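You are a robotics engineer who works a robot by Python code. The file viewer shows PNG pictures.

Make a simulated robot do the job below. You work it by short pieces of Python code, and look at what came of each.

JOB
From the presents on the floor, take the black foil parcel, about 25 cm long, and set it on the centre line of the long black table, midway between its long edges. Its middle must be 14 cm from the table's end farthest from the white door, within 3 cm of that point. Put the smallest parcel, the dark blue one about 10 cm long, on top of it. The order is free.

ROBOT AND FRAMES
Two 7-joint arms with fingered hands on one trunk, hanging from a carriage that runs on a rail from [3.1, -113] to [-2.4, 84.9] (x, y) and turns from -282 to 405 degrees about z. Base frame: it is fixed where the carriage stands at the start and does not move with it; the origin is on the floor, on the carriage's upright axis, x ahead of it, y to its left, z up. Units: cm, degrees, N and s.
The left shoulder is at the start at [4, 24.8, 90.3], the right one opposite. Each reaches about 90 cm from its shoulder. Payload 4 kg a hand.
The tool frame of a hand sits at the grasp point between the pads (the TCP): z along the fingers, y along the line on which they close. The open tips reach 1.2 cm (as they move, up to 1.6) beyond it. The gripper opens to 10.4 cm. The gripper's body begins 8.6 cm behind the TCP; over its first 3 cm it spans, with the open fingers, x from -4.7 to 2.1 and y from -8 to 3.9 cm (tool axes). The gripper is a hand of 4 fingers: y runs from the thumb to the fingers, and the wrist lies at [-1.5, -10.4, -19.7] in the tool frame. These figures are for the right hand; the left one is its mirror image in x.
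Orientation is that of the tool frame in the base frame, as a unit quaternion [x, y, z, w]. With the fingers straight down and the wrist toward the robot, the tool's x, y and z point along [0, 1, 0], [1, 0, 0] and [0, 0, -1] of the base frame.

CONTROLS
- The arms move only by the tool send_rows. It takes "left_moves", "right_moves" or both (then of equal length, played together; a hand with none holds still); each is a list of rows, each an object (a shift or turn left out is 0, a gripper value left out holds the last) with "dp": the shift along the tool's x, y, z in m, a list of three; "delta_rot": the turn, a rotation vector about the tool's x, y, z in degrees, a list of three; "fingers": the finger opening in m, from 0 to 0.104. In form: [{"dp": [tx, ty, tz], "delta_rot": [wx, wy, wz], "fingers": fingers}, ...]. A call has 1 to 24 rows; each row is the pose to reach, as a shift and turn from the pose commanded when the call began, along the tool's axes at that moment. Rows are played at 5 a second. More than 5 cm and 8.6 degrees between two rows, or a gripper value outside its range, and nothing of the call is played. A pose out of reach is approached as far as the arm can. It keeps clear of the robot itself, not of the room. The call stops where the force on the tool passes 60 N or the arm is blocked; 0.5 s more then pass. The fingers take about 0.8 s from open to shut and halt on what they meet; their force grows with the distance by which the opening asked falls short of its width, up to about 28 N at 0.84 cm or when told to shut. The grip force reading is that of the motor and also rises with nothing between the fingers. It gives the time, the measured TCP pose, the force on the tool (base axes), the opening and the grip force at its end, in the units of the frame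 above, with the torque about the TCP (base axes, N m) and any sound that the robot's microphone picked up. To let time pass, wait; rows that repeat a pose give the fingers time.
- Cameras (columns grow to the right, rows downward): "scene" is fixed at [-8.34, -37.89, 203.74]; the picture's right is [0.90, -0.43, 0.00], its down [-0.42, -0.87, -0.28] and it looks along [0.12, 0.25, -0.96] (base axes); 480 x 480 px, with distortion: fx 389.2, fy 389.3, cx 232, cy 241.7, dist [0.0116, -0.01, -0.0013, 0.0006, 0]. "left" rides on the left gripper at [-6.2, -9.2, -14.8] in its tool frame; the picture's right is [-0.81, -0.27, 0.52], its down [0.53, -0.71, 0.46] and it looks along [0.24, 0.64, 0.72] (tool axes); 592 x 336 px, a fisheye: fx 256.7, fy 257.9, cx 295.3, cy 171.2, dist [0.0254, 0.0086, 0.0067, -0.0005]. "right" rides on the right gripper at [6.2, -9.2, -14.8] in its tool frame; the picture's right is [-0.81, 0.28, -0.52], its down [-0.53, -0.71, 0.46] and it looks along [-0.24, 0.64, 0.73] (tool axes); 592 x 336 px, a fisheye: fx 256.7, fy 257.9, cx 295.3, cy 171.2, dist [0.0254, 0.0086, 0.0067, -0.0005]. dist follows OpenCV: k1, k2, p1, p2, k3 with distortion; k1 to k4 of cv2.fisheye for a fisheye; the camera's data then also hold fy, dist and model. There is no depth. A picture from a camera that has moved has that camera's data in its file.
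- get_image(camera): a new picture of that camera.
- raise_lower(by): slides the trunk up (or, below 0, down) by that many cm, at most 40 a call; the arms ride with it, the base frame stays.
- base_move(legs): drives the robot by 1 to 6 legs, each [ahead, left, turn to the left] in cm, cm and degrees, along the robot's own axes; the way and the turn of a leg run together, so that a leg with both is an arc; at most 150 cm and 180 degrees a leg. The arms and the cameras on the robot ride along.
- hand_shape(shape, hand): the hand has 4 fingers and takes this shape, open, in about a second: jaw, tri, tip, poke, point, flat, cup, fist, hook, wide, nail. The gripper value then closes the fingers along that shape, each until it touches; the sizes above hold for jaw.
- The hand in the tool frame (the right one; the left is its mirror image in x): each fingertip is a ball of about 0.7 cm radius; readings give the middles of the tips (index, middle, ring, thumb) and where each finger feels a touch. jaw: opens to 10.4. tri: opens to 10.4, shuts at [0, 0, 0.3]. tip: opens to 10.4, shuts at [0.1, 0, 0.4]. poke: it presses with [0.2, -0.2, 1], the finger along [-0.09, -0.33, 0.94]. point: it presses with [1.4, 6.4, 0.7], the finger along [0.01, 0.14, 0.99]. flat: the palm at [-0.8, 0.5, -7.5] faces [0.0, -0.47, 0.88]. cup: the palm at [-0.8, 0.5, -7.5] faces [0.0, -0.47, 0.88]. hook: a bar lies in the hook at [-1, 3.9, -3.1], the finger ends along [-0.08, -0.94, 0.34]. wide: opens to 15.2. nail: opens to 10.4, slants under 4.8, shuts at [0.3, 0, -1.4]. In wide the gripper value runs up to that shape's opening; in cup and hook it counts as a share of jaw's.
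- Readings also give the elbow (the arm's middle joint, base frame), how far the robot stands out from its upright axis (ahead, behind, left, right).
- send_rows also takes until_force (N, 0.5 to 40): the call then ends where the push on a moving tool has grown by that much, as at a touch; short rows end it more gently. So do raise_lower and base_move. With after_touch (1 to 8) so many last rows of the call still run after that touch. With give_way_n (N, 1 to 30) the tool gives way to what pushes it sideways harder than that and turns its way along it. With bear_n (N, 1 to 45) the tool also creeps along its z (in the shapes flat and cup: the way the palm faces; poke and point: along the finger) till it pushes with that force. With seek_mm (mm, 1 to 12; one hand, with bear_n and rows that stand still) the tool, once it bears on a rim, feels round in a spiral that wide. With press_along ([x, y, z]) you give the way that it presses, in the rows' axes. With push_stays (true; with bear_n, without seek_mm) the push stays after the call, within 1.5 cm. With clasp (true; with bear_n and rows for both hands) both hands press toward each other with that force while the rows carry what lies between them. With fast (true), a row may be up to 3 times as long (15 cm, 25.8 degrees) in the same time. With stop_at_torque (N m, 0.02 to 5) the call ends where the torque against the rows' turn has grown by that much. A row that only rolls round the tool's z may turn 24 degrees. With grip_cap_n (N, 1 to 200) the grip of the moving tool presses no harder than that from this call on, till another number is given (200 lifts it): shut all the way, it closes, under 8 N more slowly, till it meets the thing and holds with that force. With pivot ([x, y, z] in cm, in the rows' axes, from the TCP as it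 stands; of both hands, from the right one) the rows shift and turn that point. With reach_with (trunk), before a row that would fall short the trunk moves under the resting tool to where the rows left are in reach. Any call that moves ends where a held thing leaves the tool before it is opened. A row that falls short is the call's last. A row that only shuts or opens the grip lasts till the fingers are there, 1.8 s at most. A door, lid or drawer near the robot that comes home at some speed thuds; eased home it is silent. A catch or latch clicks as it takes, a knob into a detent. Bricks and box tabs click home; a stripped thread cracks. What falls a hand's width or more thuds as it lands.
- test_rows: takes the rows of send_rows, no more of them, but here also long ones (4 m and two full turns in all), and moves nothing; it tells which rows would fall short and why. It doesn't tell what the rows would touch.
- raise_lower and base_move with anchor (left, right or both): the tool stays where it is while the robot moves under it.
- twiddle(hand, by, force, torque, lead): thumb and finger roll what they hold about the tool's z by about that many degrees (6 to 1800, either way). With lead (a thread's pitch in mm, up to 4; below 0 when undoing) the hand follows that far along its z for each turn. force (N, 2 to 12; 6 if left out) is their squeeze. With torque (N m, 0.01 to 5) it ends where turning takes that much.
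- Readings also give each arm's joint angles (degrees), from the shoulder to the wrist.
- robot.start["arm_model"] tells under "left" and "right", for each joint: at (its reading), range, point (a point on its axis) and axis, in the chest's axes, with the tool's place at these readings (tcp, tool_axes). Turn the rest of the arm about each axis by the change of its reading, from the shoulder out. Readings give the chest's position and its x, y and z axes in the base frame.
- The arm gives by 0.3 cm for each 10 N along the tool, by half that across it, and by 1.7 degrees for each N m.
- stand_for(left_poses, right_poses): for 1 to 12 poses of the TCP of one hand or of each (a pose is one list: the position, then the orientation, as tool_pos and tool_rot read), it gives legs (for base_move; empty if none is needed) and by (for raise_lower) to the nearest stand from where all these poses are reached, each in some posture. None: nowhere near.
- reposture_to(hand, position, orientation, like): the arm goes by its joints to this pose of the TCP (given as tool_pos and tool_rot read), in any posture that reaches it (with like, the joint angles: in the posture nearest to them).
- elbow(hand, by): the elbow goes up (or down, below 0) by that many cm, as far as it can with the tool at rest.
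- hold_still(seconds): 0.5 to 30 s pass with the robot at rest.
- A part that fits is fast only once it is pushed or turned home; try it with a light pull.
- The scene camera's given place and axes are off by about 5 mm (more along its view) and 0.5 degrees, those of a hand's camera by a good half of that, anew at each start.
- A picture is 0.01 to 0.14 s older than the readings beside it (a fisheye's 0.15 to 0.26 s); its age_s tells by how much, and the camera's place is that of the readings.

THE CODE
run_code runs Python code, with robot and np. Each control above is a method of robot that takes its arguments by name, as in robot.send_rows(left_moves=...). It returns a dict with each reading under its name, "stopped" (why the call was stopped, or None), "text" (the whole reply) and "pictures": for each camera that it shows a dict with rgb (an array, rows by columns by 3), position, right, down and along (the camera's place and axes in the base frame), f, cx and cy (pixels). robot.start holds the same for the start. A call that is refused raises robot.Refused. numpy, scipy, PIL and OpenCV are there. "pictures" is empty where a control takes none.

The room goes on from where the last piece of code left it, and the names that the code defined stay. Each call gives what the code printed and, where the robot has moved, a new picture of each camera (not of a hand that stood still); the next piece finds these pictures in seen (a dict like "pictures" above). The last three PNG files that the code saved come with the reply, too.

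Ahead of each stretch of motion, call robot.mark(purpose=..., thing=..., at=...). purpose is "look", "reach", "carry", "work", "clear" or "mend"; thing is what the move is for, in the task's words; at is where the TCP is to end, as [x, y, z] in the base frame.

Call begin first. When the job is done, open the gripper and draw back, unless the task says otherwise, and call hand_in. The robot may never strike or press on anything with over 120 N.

Request:
begin()

```text
The code runs in /workdir/runs/start0.
t: 0.0
left_tool_pos: [43.72, 40.81, 99.84]
left_tool_rot: [0.707, 0.708, 0.0, 0.001]
left_contact_force: [0.3, -1.7, -1.0]
left_moment: [0.0, -0.03, -0.01]
left_width: 10.35
left_grasp_force: 0.0
left_shape: jaw
left_fingertips: [[-0.54, 5.83, 0.29], [1.11, 5.88, 0.42], [2.79, 6.0, 0.0], [-0.03, -5.9, 0.15]]
left_joint angles: [77.2, 66.9, -21.1, 107.9, 78.7, -115.2, 27.4]
left_elbow: [18.35, 54.19, 90.22]
right_tool_pos: [63.58, 2.78, 95.81]
right_tool_rot: [0.708, 0.706, 0.0, 0.0]
right_contact_force: [1.1, 0.3, -0.2]
right_moment: [0.04, -0.04, 0.0]
right_width: 10.31
right_grasp_force: 0.1
right_shape: jaw
right_fingertips: [[0.6, 5.8, 0.33], [-1.13, 5.93, 0.43], [-2.77, 5.91, 0.11], [-0.01, -5.88, 0.19]]
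right_joint angles: [106.1, 5.2, -71.0, 62.1, -116.3, 94.3, -127.6]
right_elbow: [34.91, -25.05, 100.3]
trunk travel left (down, up): [-2.5, 73.8]
robot x, y, heading: [0.24, 0.37, 0.1]
stands out: [71.2, 9.4, 62.1, 32.8]
chest position: [-0.07, -0.02, 90.34]
chest axes: [[1.0, 0.0, 0.0], [0.0, 1.0, 0.0], [0.0, 0.0, 1.0]]
at 0 s; pictures: scene, right, left
```

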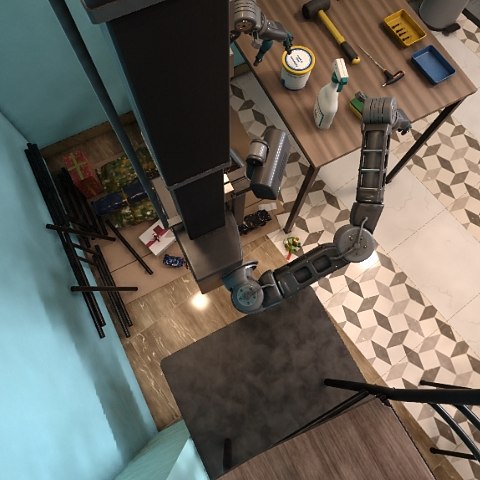

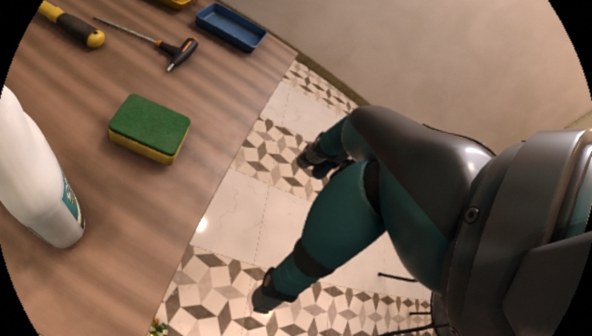

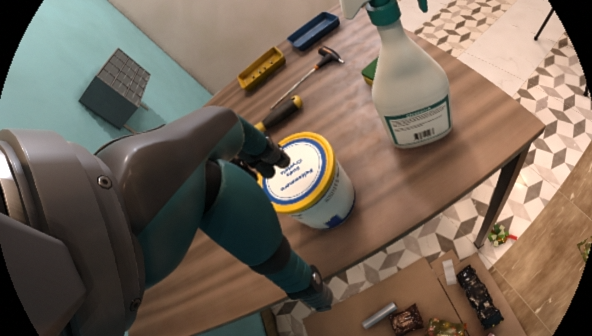

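```python
import numpy as np, cv2
from PIL import Image
print(robot.start.keys())
for k,v in robot.start.items():
    if k not in('pictures','text'): print(k,v)
for c,p in robot.start['pictures'].items():
    print(c,{k:(v if k!='rgb' else v.shape) for k,v in p.items()})
P=robot.start['pictures']
def save(img,name,s=2,box=None):
    im=Image.fromarray(np.asarray(img).astype(np.uint8))
    if box: im=im.crop(box)
    im=im.resize((int(im.width*s),int(im.height*s)),Image.BICUBIC); im.save(name)
save(P['scene']['rgb'],'s0.png',2.5)
save(P['scene']['rgb'],'s0c.png',5,(50,130,310,330))
save(P['left']['rgb'],'l0.png',2.5)
```

```text
dict_keys(['stopped', 'text', 't', 'left_tool_pos', 'left_tool_rot', 'left_contact_force', 'left_moment', 'left_width', 'left_grasp_force', 'left_shape', 'left_fingertips', 'left_joint angles', 'left_elbow', 'right_tool_pos', 'right_tool_rot', 'right_contact_force', 'right_moment', 'right_width', 'right_grasp_force', 'right_shape', 'right_fingertips', 'right_joint angles', 'right_elbow', 'trunk travel left (down, up)', 'robot x, y, heading', 'stands out', 'chest position', 'chest axes', 'pictures', 'arm_model'])
stopped None
t 0.0
left_tool_pos [43.72, 40.81, 99.84]
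left_tool_rot [0.707, 0.708, 0.0, 0.001]
left_contact_force [0.3, -1.7, -1.0]
left_moment [0.0, -0.03, -0.01]
left_width 10.35
left_grasp_force 0.0
left_shape jaw
left_fingertips [[-0.54, 5.83, 0.29], [1.11, 5.88, 0.42], [2.79, 6.0, 0.0], [-0.03, -5.9, 0.15]]
left_joint angles [77.2, 66.9, -21.1, 107.9, 78.7, -115.2, 27.4]
left_elbow [18.35, 54.19, 90.22]
right_tool_pos [63.58, 2.78, 95.81]
right_tool_rot [0.708, 0.706, 0.0, 0.0]
right_contact_force [1.1, 0.3, -0.2]
right_moment [0.04, -0.04, 0.0]
right_width 10.31
right_grasp_force 0.1
right_shape jaw
right_fingertips [[0.6, 5.8, 0.33], [-1.13, 5.93, 0.43], [-2.77, 5.91, 0.11], [-0.01, -5.88, 0.19]]
right_joint angles [106.1, 5.2, -71.0, 62.1, -116.3, 94.3, -127.6]
right_elbow [34.91, -25.05, 100.3]
trunk travel left (down, up) [-2.5, 73.8]
robot x, y, heading [0.24, 0.37, 0.1]
stands out [71.2, 9.4, 62.1, 32.8]
chest position [-0.07, -0.02, 90.34]
chest axes [[1.0, 0.0, 0.0], [0.0, 1.0, 0.0], [0.0, 0.0, 1.0]]
arm_model {'left': {'at': [77.21, 66.9, -21.05, 107.88, 78.68, -115.17, 27.4], 'range': [[-66.0, 170.0], [-23.0, 147.0], [-147.0, 147.0], [2.0, 144.0], [-164.0, 164.0], [-115.0, 115.0], [-172.0, 172.0]], 'point': [[4.0, 17.65, 0.0], [4.0, 24.83, 0.0], [7.72, 33.78, -0.84], [18.04, 54.24, -0.24], [24.0, 52.12, 9.55], [33.22, 42.16, 29.23], [36.53, 42.16, 24.84]], 'axis': [[0.0, -1.0, 0.0], [0.2214, 0.0, 0.9752], [-0.3825, -0.9198, 0.0868], [0.7576, -0.3661, -0.5404], [-0.3859, 0.4165, -0.8232], [-0.3674, -0.8879, -0.277], [-0.6018, -0.0001, 0.7986]], 'slides': [False, False, False, False, False, False, False], 'tcp': [43.66, 40.66, 9.51], 'tool_axes': [[-0.0001, 1.0, 0.0], [1.0, 0.0001, 0.0], [0.0, 0.0, -1.0]]}, 'right': {'at': [106.06, 5.2, -71.02, 62.08, -116.33, 94.34, -127.57], 'range': [[-66.0, 170.0], [-23.0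, 147.0], [-147.0, 147.0], [2.0, 144.0], [-164.0, 164.0], [-115.0, 115.0], [-172.0, 172.0]], 'point': [[4.0, -17.65, 0.0], [4.0, -24.83, 0.0], [13.31, -25.71, 2.68], [35.03, -24.87, 9.97], [42.61, -17.59, 15.03], [53.16, 1.28, 25.22], [56.46, 1.28, 20.82]], 'axis': [[0.0, -1.0, 0.0], [0.2766, 0.0, -0.961], [0.957, -0.0906, 0.2755], [-0.2899, -0.324, 0.9006], [0.4414, 0.7896, 0.4262], [-0.6325, 0.6107, -0.4764], [0.6012, -0.0006, -0.7991]], 'slides': [False, False, False, False, False, False, False], 'tcp': [63.59, 2.78, 5.49], 'tool_axes': [[0.0013, 1.0, 0.0002], [1.0, -0.0013, -0.0007], [-0.0007, 0.0002, -1.0]]}}
scene {'position': array([ -8.34, -37.89, 203.74]), 'right': array([ 0.9013, -0.4331,  0.    ]), 'down': array([-0.4161, -0.866 , -0.2773]), 'along': array([ 0.1201,  0.25  , -0.9608]), 'f': 389.2, 'cx': 232.0, 'cy': 241.7, 'fy': 389.3, 'dist': array([ 0.0116, -0.01  , -0.0013,  0.0006,  0.    ]), 'model': 'radial', 'age_s': 0.085, 'rgb': (480, 480, 3)}
right {'position': array([ 54.28,   8.9 , 110.7 ]), 'right': array([ 0.2749, -0.8112,  0.5161]), 'down': array([-0.7146, -0.5316, -0.4548]), 'along': array([ 0.6432, -0.2438, -0.7258]), 'f': 256.7, 'cx': 295.3, 'cy': 171.2, 'fy': 257.9, 'dist': array([ 0.0254,  0.0086,  0.0067, -0.0005]), 'model': 'fisheye', 'age_s': 0.192, 'rgb': (336, 592, 3)}
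left {'position': array([ 34.45,  34.51, 114.65]), 'right': array([-0.2742, -0.8105, -0.5176]), 'down': array([-0.713 ,  0.5325, -0.456 ]), 'along': array([ 0.6452,  0.2441, -0.724 ]), 'f': 256.7, 'cx': 295.3, 'cy': 171.2, 'fy': 257.9, 'dist': array([ 0.0254,  0.0086,  0.0067, -0.0005]), 'model': 'fisheye', 'age_s': 0.238, 'rgb': (336, 592, 3)}
at 0 s; pictures: s0.png, s0c.png, l0.png
```

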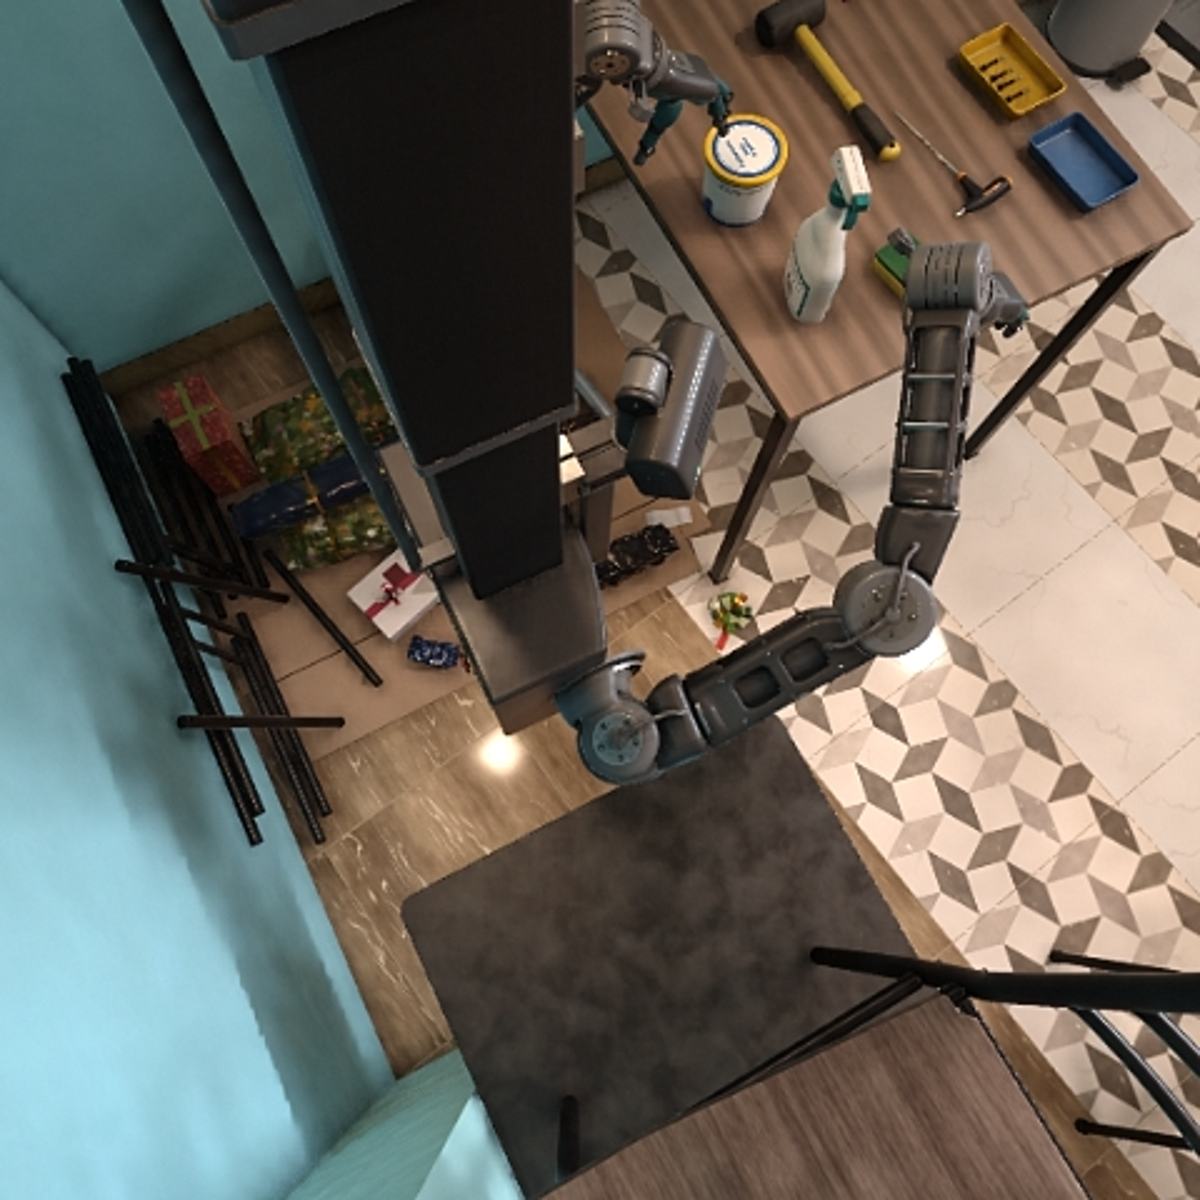

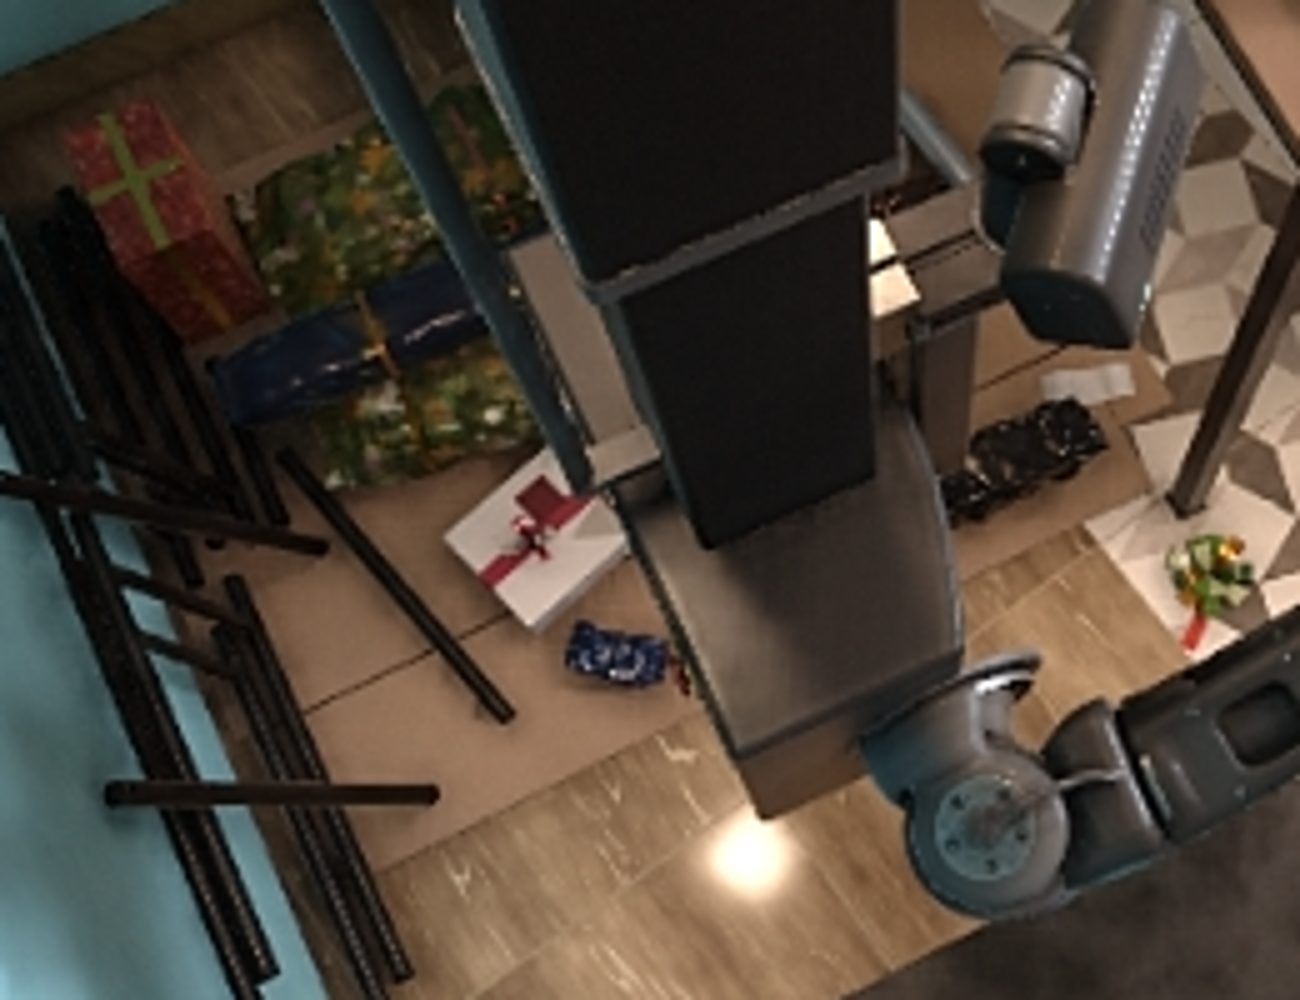

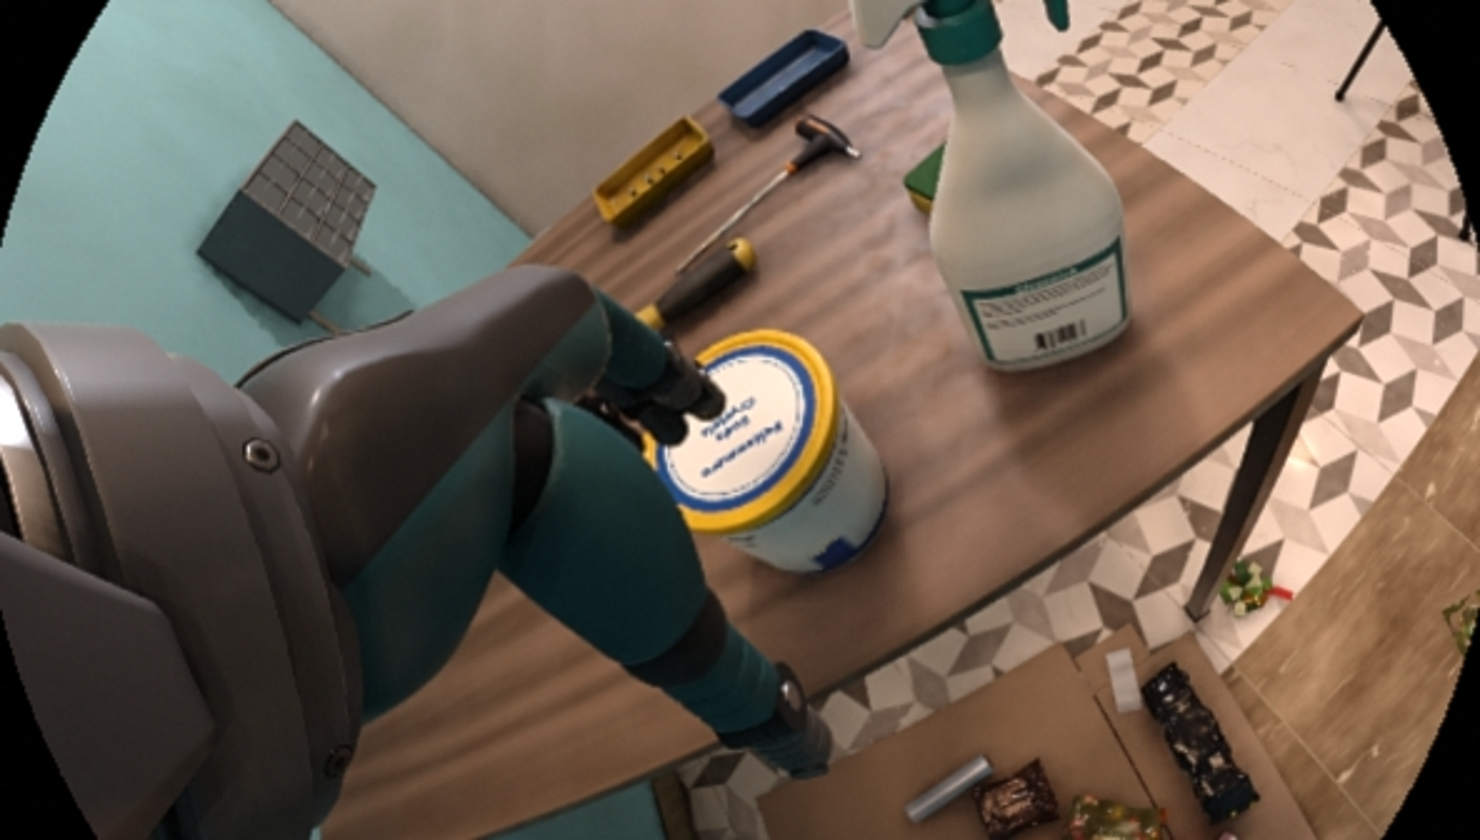

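```python
from scipy.spatial.transform import Rotation as R
def ray(p,u,v):
    K=np.array([[p['f'],0,p['cx']],[0,p['fy'],p['cy']],[0,0,1.]])
    pts=np.array([[[u,v]]],float)
    if p['model']=='fisheye':
        x=(u-p['cx'])/p['f']; y=(v-p['cy'])/p['fy']; td=np.hypot(x,y); th=td; k=p['dist']
        for i in range(30):
            f=th*(1+k[0]*th**2+k[1]*th**4+k[2]*th**6+k[3]*th**8)-td
            df=1+3*k[0]*th**2+5*k[1]*th**4+7*k[2]*th**6+9*k[3]*th**8
            th-=f/df
        s=np.sin(th)/max(td,1e-9); d=np.array([x*s,y*s,np.cos(th)])
    else:
        x,y=cv2.undistortPoints(pts,K,np.array(p['dist'],float))[0,0]; d=np.array([x,y,1.])
    w=d[0]*np.array(p['right'])+d[1]*np.array(p['down'])+d[2]*np.array(p['along'])
    return np.array(p['position'],float), w/np.linalg.norm(w)
def onz(p,u,v,z):
    o,d=ray(p,u,v); return o+d*(z-o[2])/d[2]
def proj(p,X):
    X=np.atleast_2d(np.array(X,float))-p['position']
    c=np.stack([X@p['right'],X@p['down'],X@p['along']],-1)
    k=p['dist']
    if p['model']=='fisheye':
        r=np.hypot(c[...,0],c[...,1]); th=np.arctan2(r,c[...,2])
        td=th*(1+k[0]*th**2+k[1]*th**4+k[2]*th**6+k[3]*th**8)
        x=c[...,0]/np.maximum(r,1e-9)*td; y=c[...,1]/np.maximum(r,1e-9)*td
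    else:
        a=c[...,0]/c[...,2]; b=c[...,1]/c[...,2]; r2=a*a+b*b
        m=1+k[0]*r2+k[1]*r2**2+k[4]*r2**3
        x=a*m+2*k[2]*a*b+k[3]*(r2+2*a*a); y=b*m+k[2]*(r2+2*b*b)+2*k[3]*a*b
    return np.stack([x*p['f']+p['cx'],y*p['fy']+p['cy']],-1)
def tri(*obs):
    A=np.zeros((3,3));b=np.zeros(3);rs=[]
    for p,u,v in obs:
        o,d=ray(p,u,v);M=np.eye(3)-np.outer(d,d);A+=M;b+=M@o;rs.append((o,M))
    X=np.linalg.solve(A,b); return X.round(1),[round(float(np.linalg.norm(M@(X-o))),2) for o,M in rs]
def ortho(p,z,x0,x1,y0,y1,s,name,grid=10,gain=1.0):
    # picture: right = +x, up = +y
    xs=np.arange(x0,x1,1/s); ys=np.arange(y1,y0,-1/s)
    X,Y=np.meshgrid(xs,ys); W=np.stack([X,Y,np.full_like(X,z)],-1)
    uv=proj(p,W).astype(np.float32)
    im=cv2.remap(np.asarray(p['rgb']).astype(np.uint8),uv[...,0],uv[...,1],cv2.INTER_CUBIC)
    if gain!=1: im=(255*(im/255.)**(1/gain)).astype(np.uint8)
    im=np.ascontiguousarray(im)
    if grid:
        ov=im.copy()
        for gx in np.arange(np.ceil(x0/grid)*grid,x1,grid):
            u=int(round((gx-x0)*s)); cv2.line(ov,(u,0),(u,im.shape[0]),(0,255,0),1); cv2.putText(im,str(int(gx)),(u+2,12),0,0.4,(255,255,0),1);cv2.putText(ov,str(int(gx)),(u+2,12),0,0.4,(255,255,0),1)
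        for gy in np.arange(np.ceil(y0/grid)*grid,y1,grid):
            v=int(round((y1-gy)*s)); cv2.line(ov,(0,v),(im.shape[1],v),(0,255,0),1); cv2.putText(im,str(int(gy)),(2,v-2),0,0.4,(255,255,0),1);cv2.putText(ov,str(int(gy)),(2,v-2),0,0.4,(255,255,0),1)
        im=cv2.addWeighted(im,0.75,ov,0.25,0)
    if name: Image.fromarray(im).save(name)
    return im
S=P['scene'];L=P['left'];Rr=P['right']
ortho(S,0,-110,130,-140,130,4.5,'o0.png',gain=1.3)
ortho(L,3,-20,90,-30,90,9,'o1.png',gain=1.3)
save(Rr['rgb'],'r0.png',2.5)
print(onz(S,173,261,3),onz(S,255,221,3))
print(tri((S,287.5,231.5),(L,479,246)))
print(tri((S,316,167),(L,544.5,127.5)))
print(tri((S,267,213.5),(L,465,270)))
```

```text
[-16.00051622  18.28105022   3.        ] [33.13361278 19.49364869  3.        ]
(array([48.7,  9. , -7.6]), [0.48, 0.48])
(array([46.4,  6.8, 78. ]), [0.13, 0.13])
(array([41.8, 21.1,  0.7]), [0.27, 0.27])
at 0 s; pictures: o0.png, o1.png, r0.png
```

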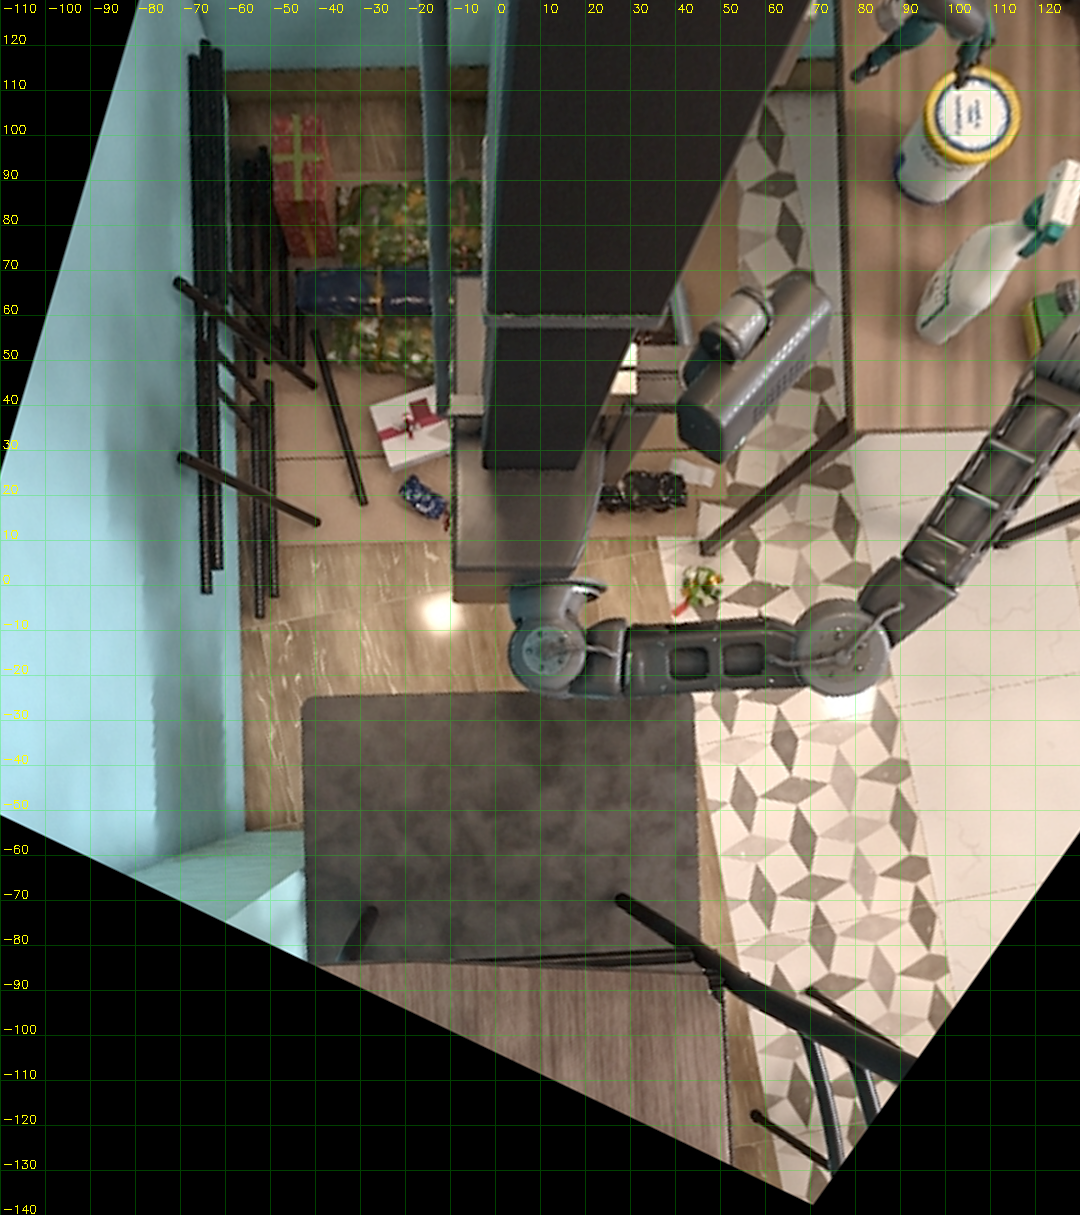

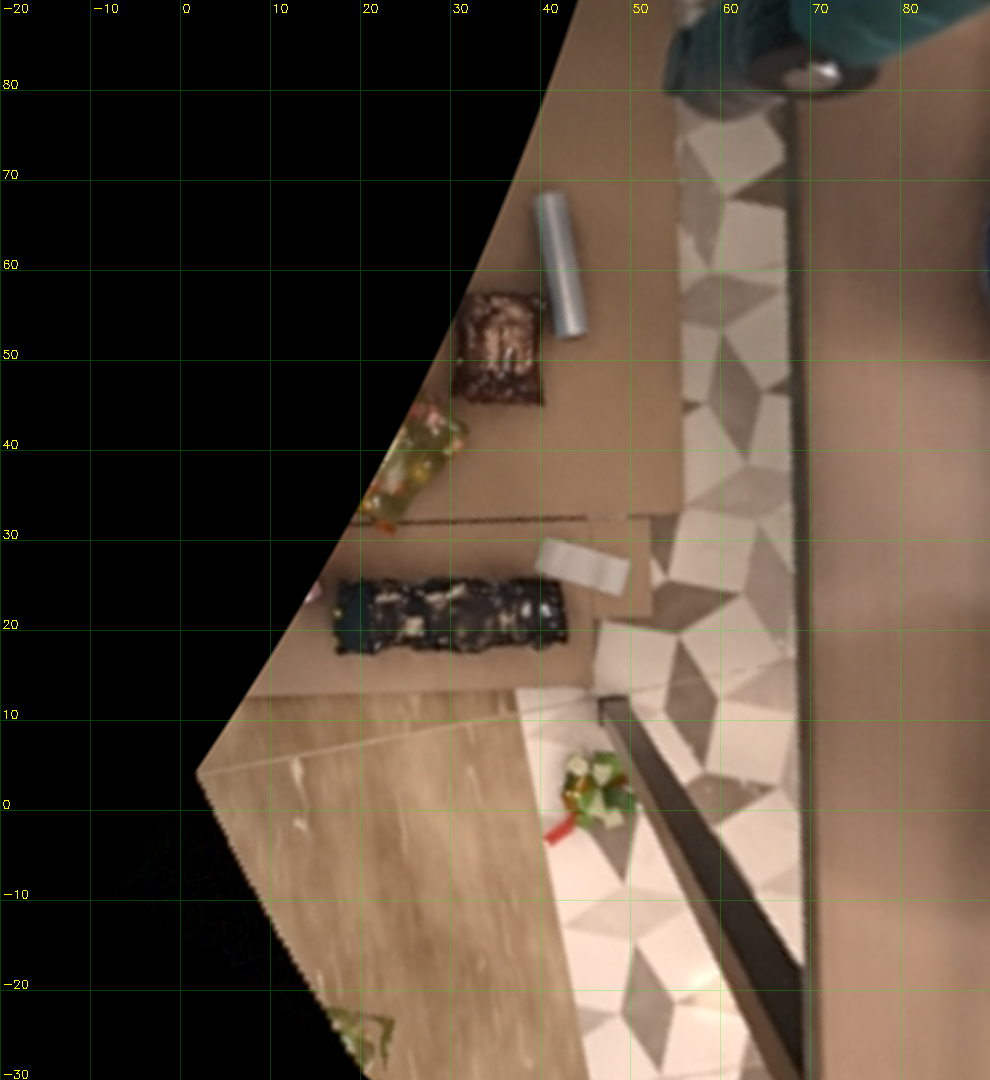

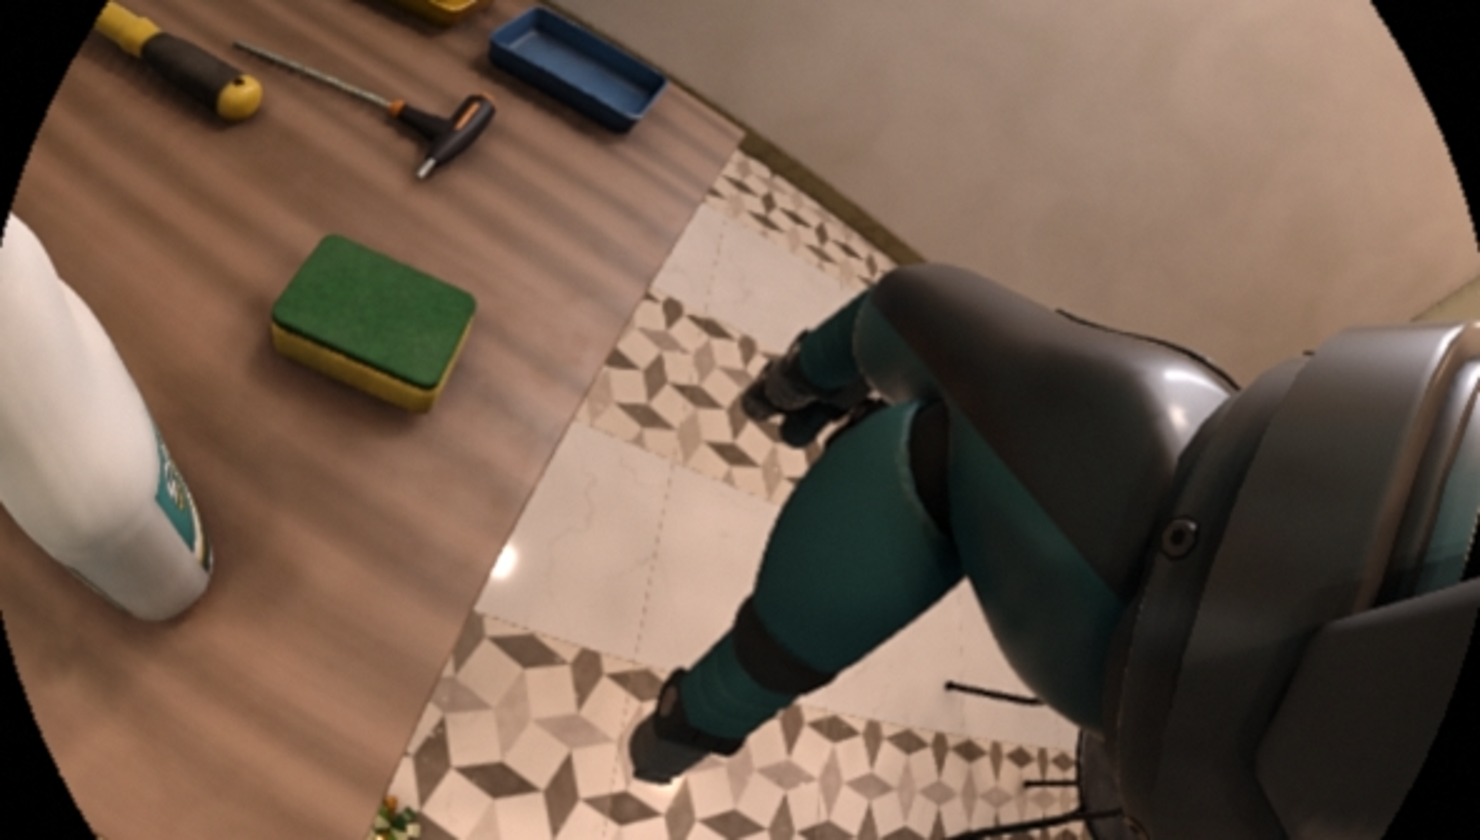

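```python
print('bottle base',onz(S,322,127,78),onz(L,425,146,78))
print('can top',tri((S,298.5,60),(L,294,171)))
print('bottle neck',tri((S,339,79),(L,384,12)))
for z in (70,75,80):
    print(z,[onz(S,u/2.5,v/2.5,z).round(1)[:2] for u,v in [(398,900),(775,715),(525,1195),(925,965),(570,1100),(815,955)]])
save(S['rgb'],'s1c.png',4,(140,280,480,480))
AM=robot.start['arm_model']
def fk(side,q):
    m=AM[side]; T=np.eye(4); pts=[]; axs=[]
    for i in range(7):
        p=np.array(m['point'][i]);a=np.array(m['axis'][i]);a=a/np.linalg.norm(a)
        pts.append(T[:3,:3]@p+T[:3,3]); axs.append(T[:3,:3]@a)
        Rm=R.from_rotvec(a*np.radians(q[i]-m['at'][i])).as_matrix()
        A=np.eye(4);A[:3,:3]=Rm;A[:3,3]=p-Rm@p; T=T@A
    tcp=T[:3,:3]@np.array(m['tcp'])+T[:3,3]
    Rt=T[:3,:3]@R.from_matrix(np.array(m['tool_axes']).T).as_matrix()
    return tcp,Rt,np.array(pts),np.array(axs)
for s in ('left','right'):
    t,Rt,pts,ax=fk(s,[0,0,0,2,0,0,0]); print(s,t.round(1),'\n',Rt.round(2),'\n',pts.round(1),'\n',ax.round(2))
def quat(yaw):
    # fingers down, tool y pointing along yaw
    c,s=np.cos(np.radians(yaw)),np.sin(np.radians(yaw))
    return R.from_matrix(np.array([[-s,c,0],[c,s,0],[0,0,-1]]).T)
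r=robot.stand_for(left_poses=[[29.7,21.4,2.5]+list(quat(-90).as_quat())],right_poses=[[-16,18.3,2]+list(quat(-130).as_quat())]); print(r)
r=robot.test_rows(left_moves=[{'dp':[-0.1,-0.12,0.0]},{'dp':[-0.17,-0.17,0.3]},{'dp':[-0.17,-0.2,0.6]}]); print(r)
```

```text
bottle base [56.02815602 19.94996972 78.        ] [56.21096127 24.64064798 78.        ]
can top (array([56.9, 42.9, 88.7]), [0.75, 0.75])
bottle neck (array([ 58.6,  23. , 100.1]), [0.75, 0.75])
70 [array([-30.7, -29.2]), array([ 25.8, -29.2]), array([-30.1, -67.6]), array([ 27.5, -66.1]), array([-20.6, -60.5]), array([ 15.3, -58.9])]
75 [array([-29.9, -29.5]), array([ 24.5, -29.5]), array([-29.3, -66.5]), array([ 26.1, -65. ]), array([-20.2, -59.7]), array([ 14.4, -58.1])]
80 [array([-29.1, -29.9]), array([ 23.2, -29.8]), array([-28.4, -65.4]), array([ 24.8, -63.9]), array([-19.7, -58.8]), array([ 13.5, -57.3])]
left [  2.5  23.3 -89.8] 
 [[ 0.    0.82 -0.57]
 [ 1.   -0.    0.  ]
 [ 0.   -0.57 -0.82]] 
 [[  4.   17.6   0. ]
 [  4.   24.8   0. ]
 [  4.   24.8  -9.7]
 [  7.1  24.8 -32.4]
 [  4.4  24.8 -43.8]
 [  5.2  24.8 -67.7]
 [  5.4  24.8 -73.2]] 
 [[ 0.   -1.    0.  ]
 [ 1.    0.   -0.  ]
 [-0.   -0.    1.  ]
 [-0.   -1.   -0.  ]
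 [-0.03 -0.    1.  ]
 [-0.   -1.   -0.  ]
 [-0.03 -0.    1.  ]]
right [  2.5 -23.3 -89.8] 
 [[ 0.    0.82 -0.57]
 [ 1.   -0.   -0.  ]
 [-0.   -0.57 -0.82]] 
 [[  4.  -17.6   0. ]
 [  4.  -24.8   0. ]
 [  4.  -24.8  -9.7]
 [  7.1 -24.8 -32.4]
 [  4.4 -24.8 -43.8]
 [  5.2 -24.8 -67.7]
 [  5.4 -24.8 -73.2]] 
 [[ 0.   -1.    0.  ]
 [-1.    0.    0.  ]
 [-0.    0.   -1.  ]
 [-0.   -1.   -0.  ]
 [ 0.03  0.   -1.  ]
 [-0.   -1.   -0.  ]
 [ 0.03 -0.   -1.  ]]
{'stopped': None, 'text': 'legs: None\nby: None', 'legs': None, 'by': None, 'pictures': {}}
{'stopped': None, 'text': 'left hand would fall short: row 2, 3 (row 2: joint 4 at its end (1 is at the shoulder); short by 22.8 cm and 0.0 degrees; another posture of the arm reaches the last pose; with reach_with the robot looks for a place from which the rows are in reach)\nleft fingertips at the last pose, as now bent (base frame): [[29.5, 23.1, 39.5], [29.6, 24.8, 39.4], [29.7, 26.5, 39.8], [17.8, 23.7, 39.6]]', 'left hand would fall short': 'row 2, 3 (row 2: joint 4 at its end (1 is at the shoulder); short by 22.8 cm and 0.0 degrees; another posture of the arm reaches the last pose; with reach_with the robot looks for a place from which the rows are in reach)', 'left fingertips at the last pose, as now bent (base frame)': [[29.5, 23.1, 39.5], [29.6, 24.8, 39.4], [29.7, 26.5, 39.8], [17.8, 23.7, 39.6]], 'pictures': {}}
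at 0 s; pictures: scene, s1c.png
```

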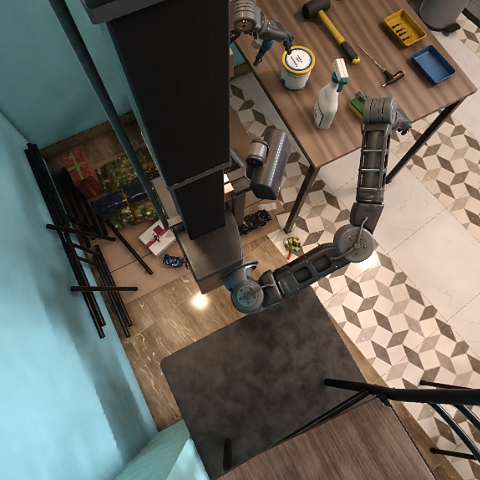

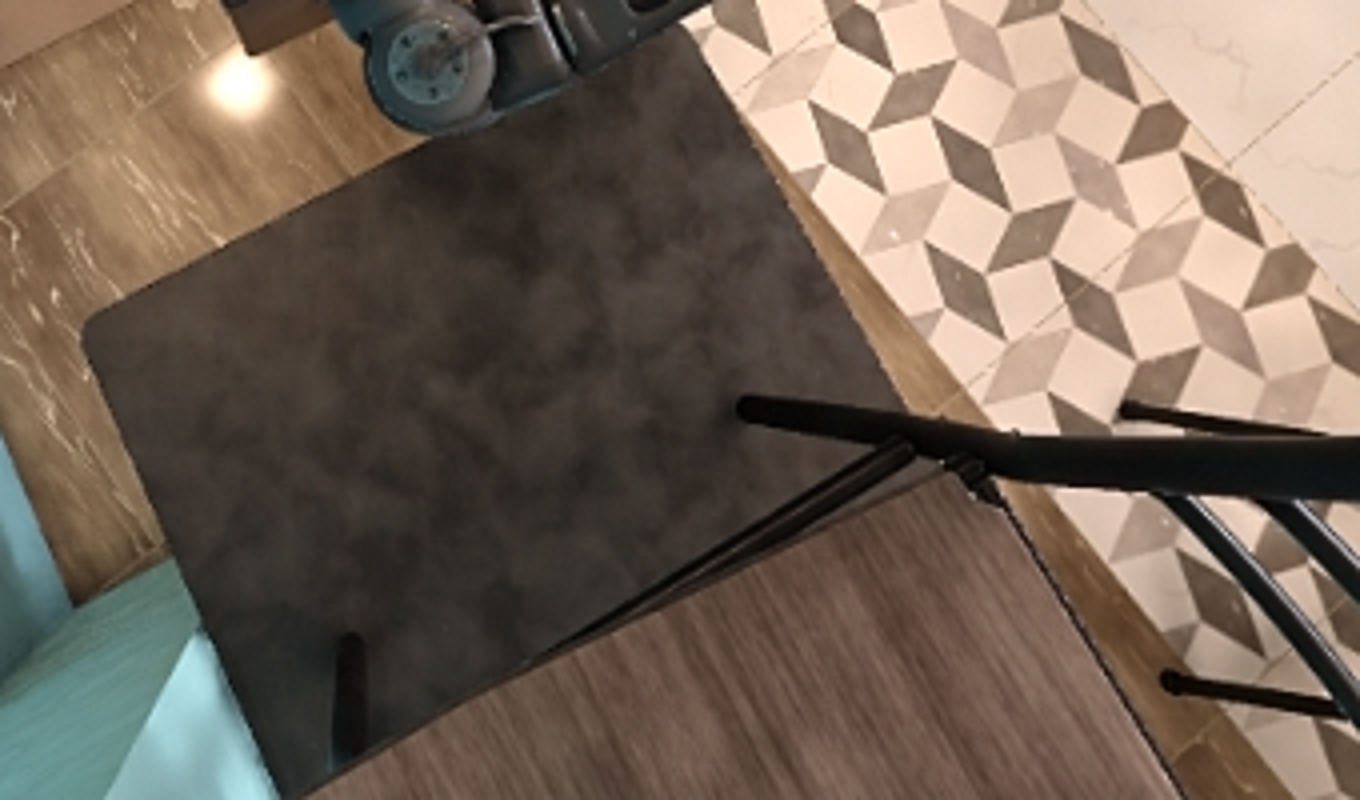

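```python
from scipy.optimize import least_squares
def tilt(yaw,t):  # t>0: wrist moves over the TCP
    return quat(yaw)*R.from_rotvec([np.radians(t),0,0])
for t in (0,5,-5):
    Rm=tilt(-90,t); print(t,Rm.apply([1.5,-10.4,-19.7]).round(1))
for t in (0,5,10):
  for zb,zs in ((3,2.3),(4,3)):
    lp=[[29.7,21.4,zb]+list(tilt(-90,t).as_quat())]; rp=[[-16,18.3,zs]+list(tilt(-130,t).as_quat())]
    print(t,zb,zs,'|',robot.stand_for(left_poses=lp)['text'].replace('\n',' '),'|',robot.stand_for(right_poses=rp)['text'].replace('\n',' '),'|',robot.stand_for(left_poses=lp,right_poses=rp)['text'].replace('\n',' '))
```

```text
0 [ 1.5 10.4 19.7]
5 [ 1.5  8.6 20.5]
-5 [ 1.5 12.1 18.7]
0 3 2.3 | legs: None by: None | legs: None by: None | legs: None by: None
0 4 3 | legs: None by: None | legs: None by: None | legs: None by: None
5 3 2.3 | legs: None by: None | legs: None by: None | legs: None by: None
5 4 3 | legs: None by: None | legs: None by: None | legs: None by: None
10 3 2.3 | legs: None by: None | legs: None by: None | legs: None by: None
10 4 3 | legs: None by: None | legs: None by: None | legs: None by: None
at 0 s; pictures: scene
```

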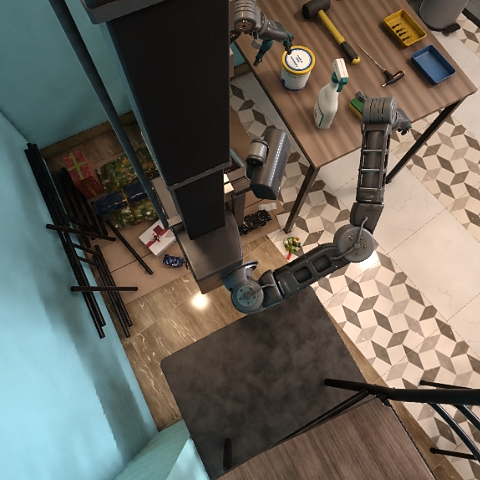

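```python
for z in (6,8,10,15,25,40):
    lp=[[29.7,21.4,z]+list(tilt(-90,0).as_quat())]; rp=[[-16,18.3,z]+list(tilt(-130,0).as_quat())]
    print(z,'|',robot.stand_for(left_poses=lp)['text'].replace('\n',' '),'|',robot.stand_for(right_poses=rp)['text'].replace('\n',' '),'|',robot.stand_for(left_poses=lp,right_poses=rp)['text'].replace('\n',' '))
def row(p0,R0,p,Rm,f=None):
    d={'dp':list(R0.inv().apply(np.array(p,float)-np.array(p0,float))/100),'delta_rot':list(np.degrees((R0.inv()*Rm).as_rotvec()))}
    if f is not None: d['fingers']=f
    return d
st=robot.start
p0=np.array(st['left_tool_pos']);R0=R.from_quat(st['left_tool_rot'])
for z in (8,5,3,2,1):
    r=robot.test_rows(left_moves=[row(p0,R0,[48,26,70],quat(0)),row(p0,R0,[30,24,30],quat(0)),row(p0,R0,[14.4,23.3,z],quat(0))]); print(z,r['text'])
```

```text
6 | legs: None by: None | legs: None by: None | legs: None by: None
8 | legs: [[-0.42, 14.99, 0.0], [0.0, 0.0, -60.0]] by: 0.0 | legs: [[-1.25, 44.97, 0.0]] by: 0.0 | legs: [[-0.91, 32.69, 0.0], [0.0, 0.0, -60.0]] by: 0.0
10 | legs: [[-0.12, 4.36, 0.0], [0.0, 0.0, -30.0]] by: 0.0 | legs: [[-1.25, 44.97, 0.0]] by: 0.0 | legs: [[-0.81, 28.93, 0.0], [0.0, 0.0, -60.0]] by: 0.0
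15 | legs: [[-0.12, 4.36, 0.0], [0.0, 0.0, -30.0]] by: 0.0 | legs: [[-1.3, 46.84, 0.0]] by: 0.0 | legs: [[-0.81, 28.93, 0.0], [0.0, 0.0, -60.0]] by: 0.0
25 | legs: [] by: 0.0 | legs: [[-0.7, 25.2, 0.0]] by: 0.0 | legs: [[-0.7, 24.99, 0.0], [0.0, 0.0, -15.0]] by: 0.0
40 | legs: [] by: 0.0 | legs: [[-0.36, 12.9, 0.0]] by: 0.0 | legs: [[-0.36, 12.9, 0.0]] by: 0.0
8 every row is in reach
left fingertips at the last pose, as now bent (base frame): [[20.0, 22.7, 7.7], [20.1, 24.4, 7.6], [20.2, 26.1, 8.0], [8.3, 23.3, 7.8]]
5 every row is in reach
left fingertips at the last pose, as now bent (base frame): [[20.0, 22.7, 4.7], [20.1, 24.4, 4.6], [20.2, 26.1, 5.0], [8.3, 23.3, 4.8]]
3 every row is in reach
left fingertips at the last pose, as now bent (base frame): [[20.0, 22.7, 2.7], [20.1, 24.4, 2.6], [20.2, 26.1, 3.0], [8.3, 23.3, 2.8]]
2 left hand would fall short: row 3 (row 3: the arm is stretched; short by 0.7 cm and 0.0 degrees; no clear posture reaches the last pose from here; with reach_with the robot looks for a place from which the rows are in reach)
left fingertips at the last pose, as now bent (base frame): [[20.0, 22.7, 1.7], [20.1, 24.4, 1.6], [20.2, 26.1, 2.0], [8.3, 23.3, 1.8]]
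1 left hand would fall short: row 3 (row 3: the arm is stretched; short by 1.8 cm and 0.0 degrees; no clear posture reaches the last pose from here; with reach_with the robot looks for a place from which the rows are in reach)
left fingertips at the last pose, as now bent (base frame): [[20.0, 22.7, 0.7], [20.1, 24.4, 0.6], [20.2, 26.1, 1.0], [8.3, 23.3, 0.8]]
at 0 s; pictures: scene
```

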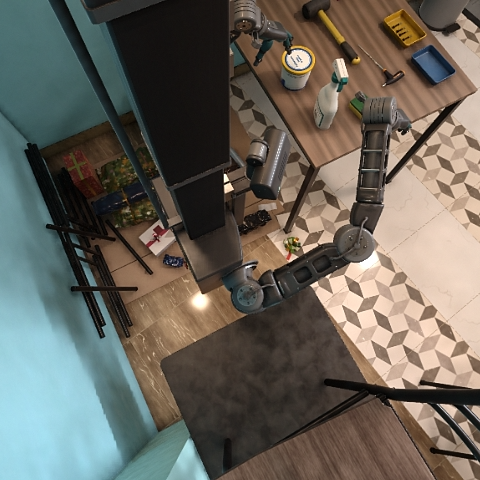

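```python
from scipy.interpolate import CubicSpline, PchipInterpolator
from scipy.spatial.transform import Slerp
def jac(side,q):
    t,Rt,pts,ax=fk(side,q)
    return t,Rt,pts,np.vstack([np.cross(ax,t-pts).T,ax.T*20])
def track(side,q,poses,bias=0.0,qb=None):
    q=np.array(q,float); rg=np.array(AM[side]['range']); out=[]
    if qb is None: qb=rg.mean(1)
    for p,Rm in poses:
        for it in range(40):
            t,Rt,pts,J=jac(side,q)
            e=np.r_[np.array(p)-t,20*(Rm*R.from_matrix(Rt).inv()).as_rotvec()]
            n=np.linalg.norm(e)
            if n>1: e=e/n
            Ji=J.T@np.linalg.inv(J@J.T+0.05*np.eye(6))
            dq=np.degrees(Ji@e)
            if it<10: dq+=(np.eye(7)-np.linalg.pinv(J)@J)@(bias*(qb-q))
            q=np.clip(q+dq,rg[:,0],rg[:,1])
            if n<0.01 and it>10: break
        t,Rt,pts,J=jac(side,q)
        out.append((q.copy(),pts[3].copy(),n))
    return out
def path(wps,n,ease=True):
    # wps: list of (pos, Rotation); smooth path with n rows
    Pp=np.array([w[0] for w in wps],float); Rs=R.concatenate([w[1] for w in wps])
    d=np.maximum(np.linalg.norm(np.diff(Pp,axis=0),axis=1),[np.degrees((Rs[i].inv()*Rs[i+1]).magnitude())*0.58 for i in range(len(wps)-1)])
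    s=np.r_[0,np.cumsum(d+1e-6)]; s/=s[-1]
    f=PchipInterpolator(s,Pp); sl=Slerp(s,Rs)
    w=np.ones(n)
    if ease and n>=6: w[0]=0.5; w[-1]=0.35; w[-2]=0.7
    u=np.cumsum(w); u=np.clip(u/u[-1],0,1)
    return [(f(x),sl(x)) for x in u]
def rows_of(p0,R0,poses,f=None):
    return [row(p0,R0,p,Rm,(f[i] if isinstance(f,(list,np.ndarray)) else f)) for i,(p,Rm) in enumerate(poses)]
C0=np.array(st['chest position'])
wl=[(p0,R0),([34,49,87],quat(5)),([31,52,70],quat(5)),([27,44,50],quat(0)),([17,29,36],quat(-10))]
pl=path(wl,20)
for b in (0,0.005):
    o=track('left',st['left_joint angles'],[(p-C0,Rm) for p,Rm in pl],bias=b)
    for (q,e,n),(p,_) in list(zip(o,pl))[1::2]: print(p.round(0),q.round(0),(e+C0).round(0),round(n,2))
    print()
print(robot.test_rows(left_moves=rows_of(p0,R0,pl))['text'])
# right arm, chest-relative, as it would be at heading -80, y=33
def to_chest(p,yaw,hd=-80,yc=33,zc=90.34):
    c=np.array([-0.04-0.0278*yc,yc,zc]); Rz=R.from_euler('z',hd,degrees=True)
    return Rz.inv().apply(np.array(p,float)-c), Rz.inv()*quat(yaw)
pr0=np.array(st['right_tool_pos']);Rr0=R.from_quat(st['right_tool_rot'])
wr=[(pr0-C0,Rr0),to_chest([0,-13,82],-90),to_chest([-10,-6,55],-105),to_chest([-16,14,22],-125),to_chest([-16,18.3,8],-130)]
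pr=path(wr,24)
o=track('right',st['right_joint angles'],pr)
for (q,e,n),(p,_) in list(zip(o,pr))[1::2]: print(p.round(0),q.round(0),(e+C0).round(0),round(n,2))
print(robot.test_rows(right_moves=rows_of(pr0,Rr0,[(p+C0,Rm) for p,Rm in pr]))['text'])
```

```text
[39. 44. 96.] [ 53. 100. -13. 116.  99. -89.  25.] [ 2. 57. 96.] 0.0
[35. 48. 89.] [ 68. 120. -42. 125. 106. -71.  18.] [-9. 54. 98.] 0.0
[33. 50. 82.] [ 71. 129. -59. 131. 102. -58.  13.] [-13.  52.  98.] 0.0
[32. 52. 73.] [ 69. 132. -74. 133.  93. -44.  11.] [-14.  51.  98.] 0.0
[30. 51. 65.] [ 67. 130. -89. 134.  79. -31.  15.] [-13.  52.  98.] 0.0
[29. 48. 56.] [  72.  125. -107.  135.   51.  -25.   32.] [-12.  53.  95.] 0.0
[27. 44. 49.] [  86.  122. -133.  134.   25.  -26.   45.] [-11.  54.  89.] 0.0
[24. 39. 43.] [  98.  123. -147.  133.    4.  -26.   54.] [-12.  53.  85.] 7.65
[20. 33. 38.] [ 100.  127. -147.  137.  -18.  -28.   62.] [-13.  52.  85.] 22.64
[17. 29. 36.] [  97.  126. -147.  140.  -35.  -33.   71.] [-13.  52.  86.] 29.68

[39. 44. 96.] [ 52. 101. -13. 116.  99. -88.  25.] [ 2. 57. 96.] 0.0
[35. 48. 89.] [ 67. 121. -42. 125. 106. -70.  18.] [-9. 54. 98.] 0.0
[33. 50. 82.] [ 70. 129. -58. 131. 102. -58.  13.] [-13.  52.  98.] 0.0
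[32. 52. 73.] [ 68. 132. -74. 133.  94. -43.  11.] [-14.  51.  99.] 0.0
[30. 51. 65.] [ 62. 130. -86. 134.  80. -29.  16.] [-12.  52.  99.] 0.0
[29. 48. 56.] [  65.  124. -104.  135.   48.  -23.   37.] [-11.  53.  96.] 0.0
[27. 44. 49.] [  80.  119. -128.  134.   19.  -24.   54.] [-10.  54.  91.] 0.0
[24. 39. 43.] [  92.  116. -147.  133.   -7.  -26.   69.] [-9. 55. 87.] 5.22
[20. 33. 38.] [  90.  107. -147.  135.  -35.  -37.   94.] [-4. 56. 88.] 19.49
[17. 29. 36.] [  56.   73. -145.  127.  -43.  -58.  121.] [12. 55. 82.] 0.0

every row is in reach
left fingertips at the last pose, as now bent (base frame): [[22.4, 27.4, 35.7], [22.8, 29.0, 35.6], [23.2, 30.7, 36.0], [11.0, 30.0, 35.8]]
[57. -0.  2.] [ 102.   17.  -71.   87. -116.  101. -114.] [ 35. -31.  98.] 0.0
[50. -4. -3.] [  97.   27.  -71.  110. -115.  106. -100.] [ 34. -37.  95.] 0.0
[45. -8. -9.] [  91.   35.  -73.  125. -117.  108.  -89.] [ 32. -41.  92.] 0.0
[ 42. -11. -18.] [  83.   43.  -80.  135. -126.  107.  -80.] [ 30. -45.  88.] 0.0
[ 40. -14. -27.] [  74.   48.  -90.  139. -141.  103.  -72.] [ 27. -47.  84.] 0.0
[ 37. -16. -36.] [  65.   49. -100.  138. -156.  100.  -64.] [ 25. -47.  80.] 0.0
[ 32. -17. -44.] [  63.   45. -116.  133. -164.   99.  -48.] [ 26. -46.  78.] 0.12
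[ 26. -17. -52.] [  65.   32. -135.  125. -164.   97.  -25.] [ 29. -40.  76.] 0.02
[ 21. -18. -60.] [  56.   23. -142.  112. -164.   95.  -10.] [ 28. -36.  71.] 0.01
[ 16. -18. -68.] [  43.   16. -143.   94. -164.   89.   -3.] [ 24. -32.  66.] 0.01
[ 13. -18. -77.] [  29.    8. -142.   69. -164.   78.   -1.] [ 18. -28.  61.] 0.0
[ 12. -17. -82.] [  20.    2. -141.   48. -163.   69.   -2.] [ 13. -24.  59.] 0.0
every row is in reach
right fingertips at the last pose, as now bent (base frame): [[16.0, -21.5, 7.7], [14.7, -22.7, 7.6], [13.4, -23.8, 8.0], [8.0, -12.9, 7.8]]
at 0 s; pictures: scene
```

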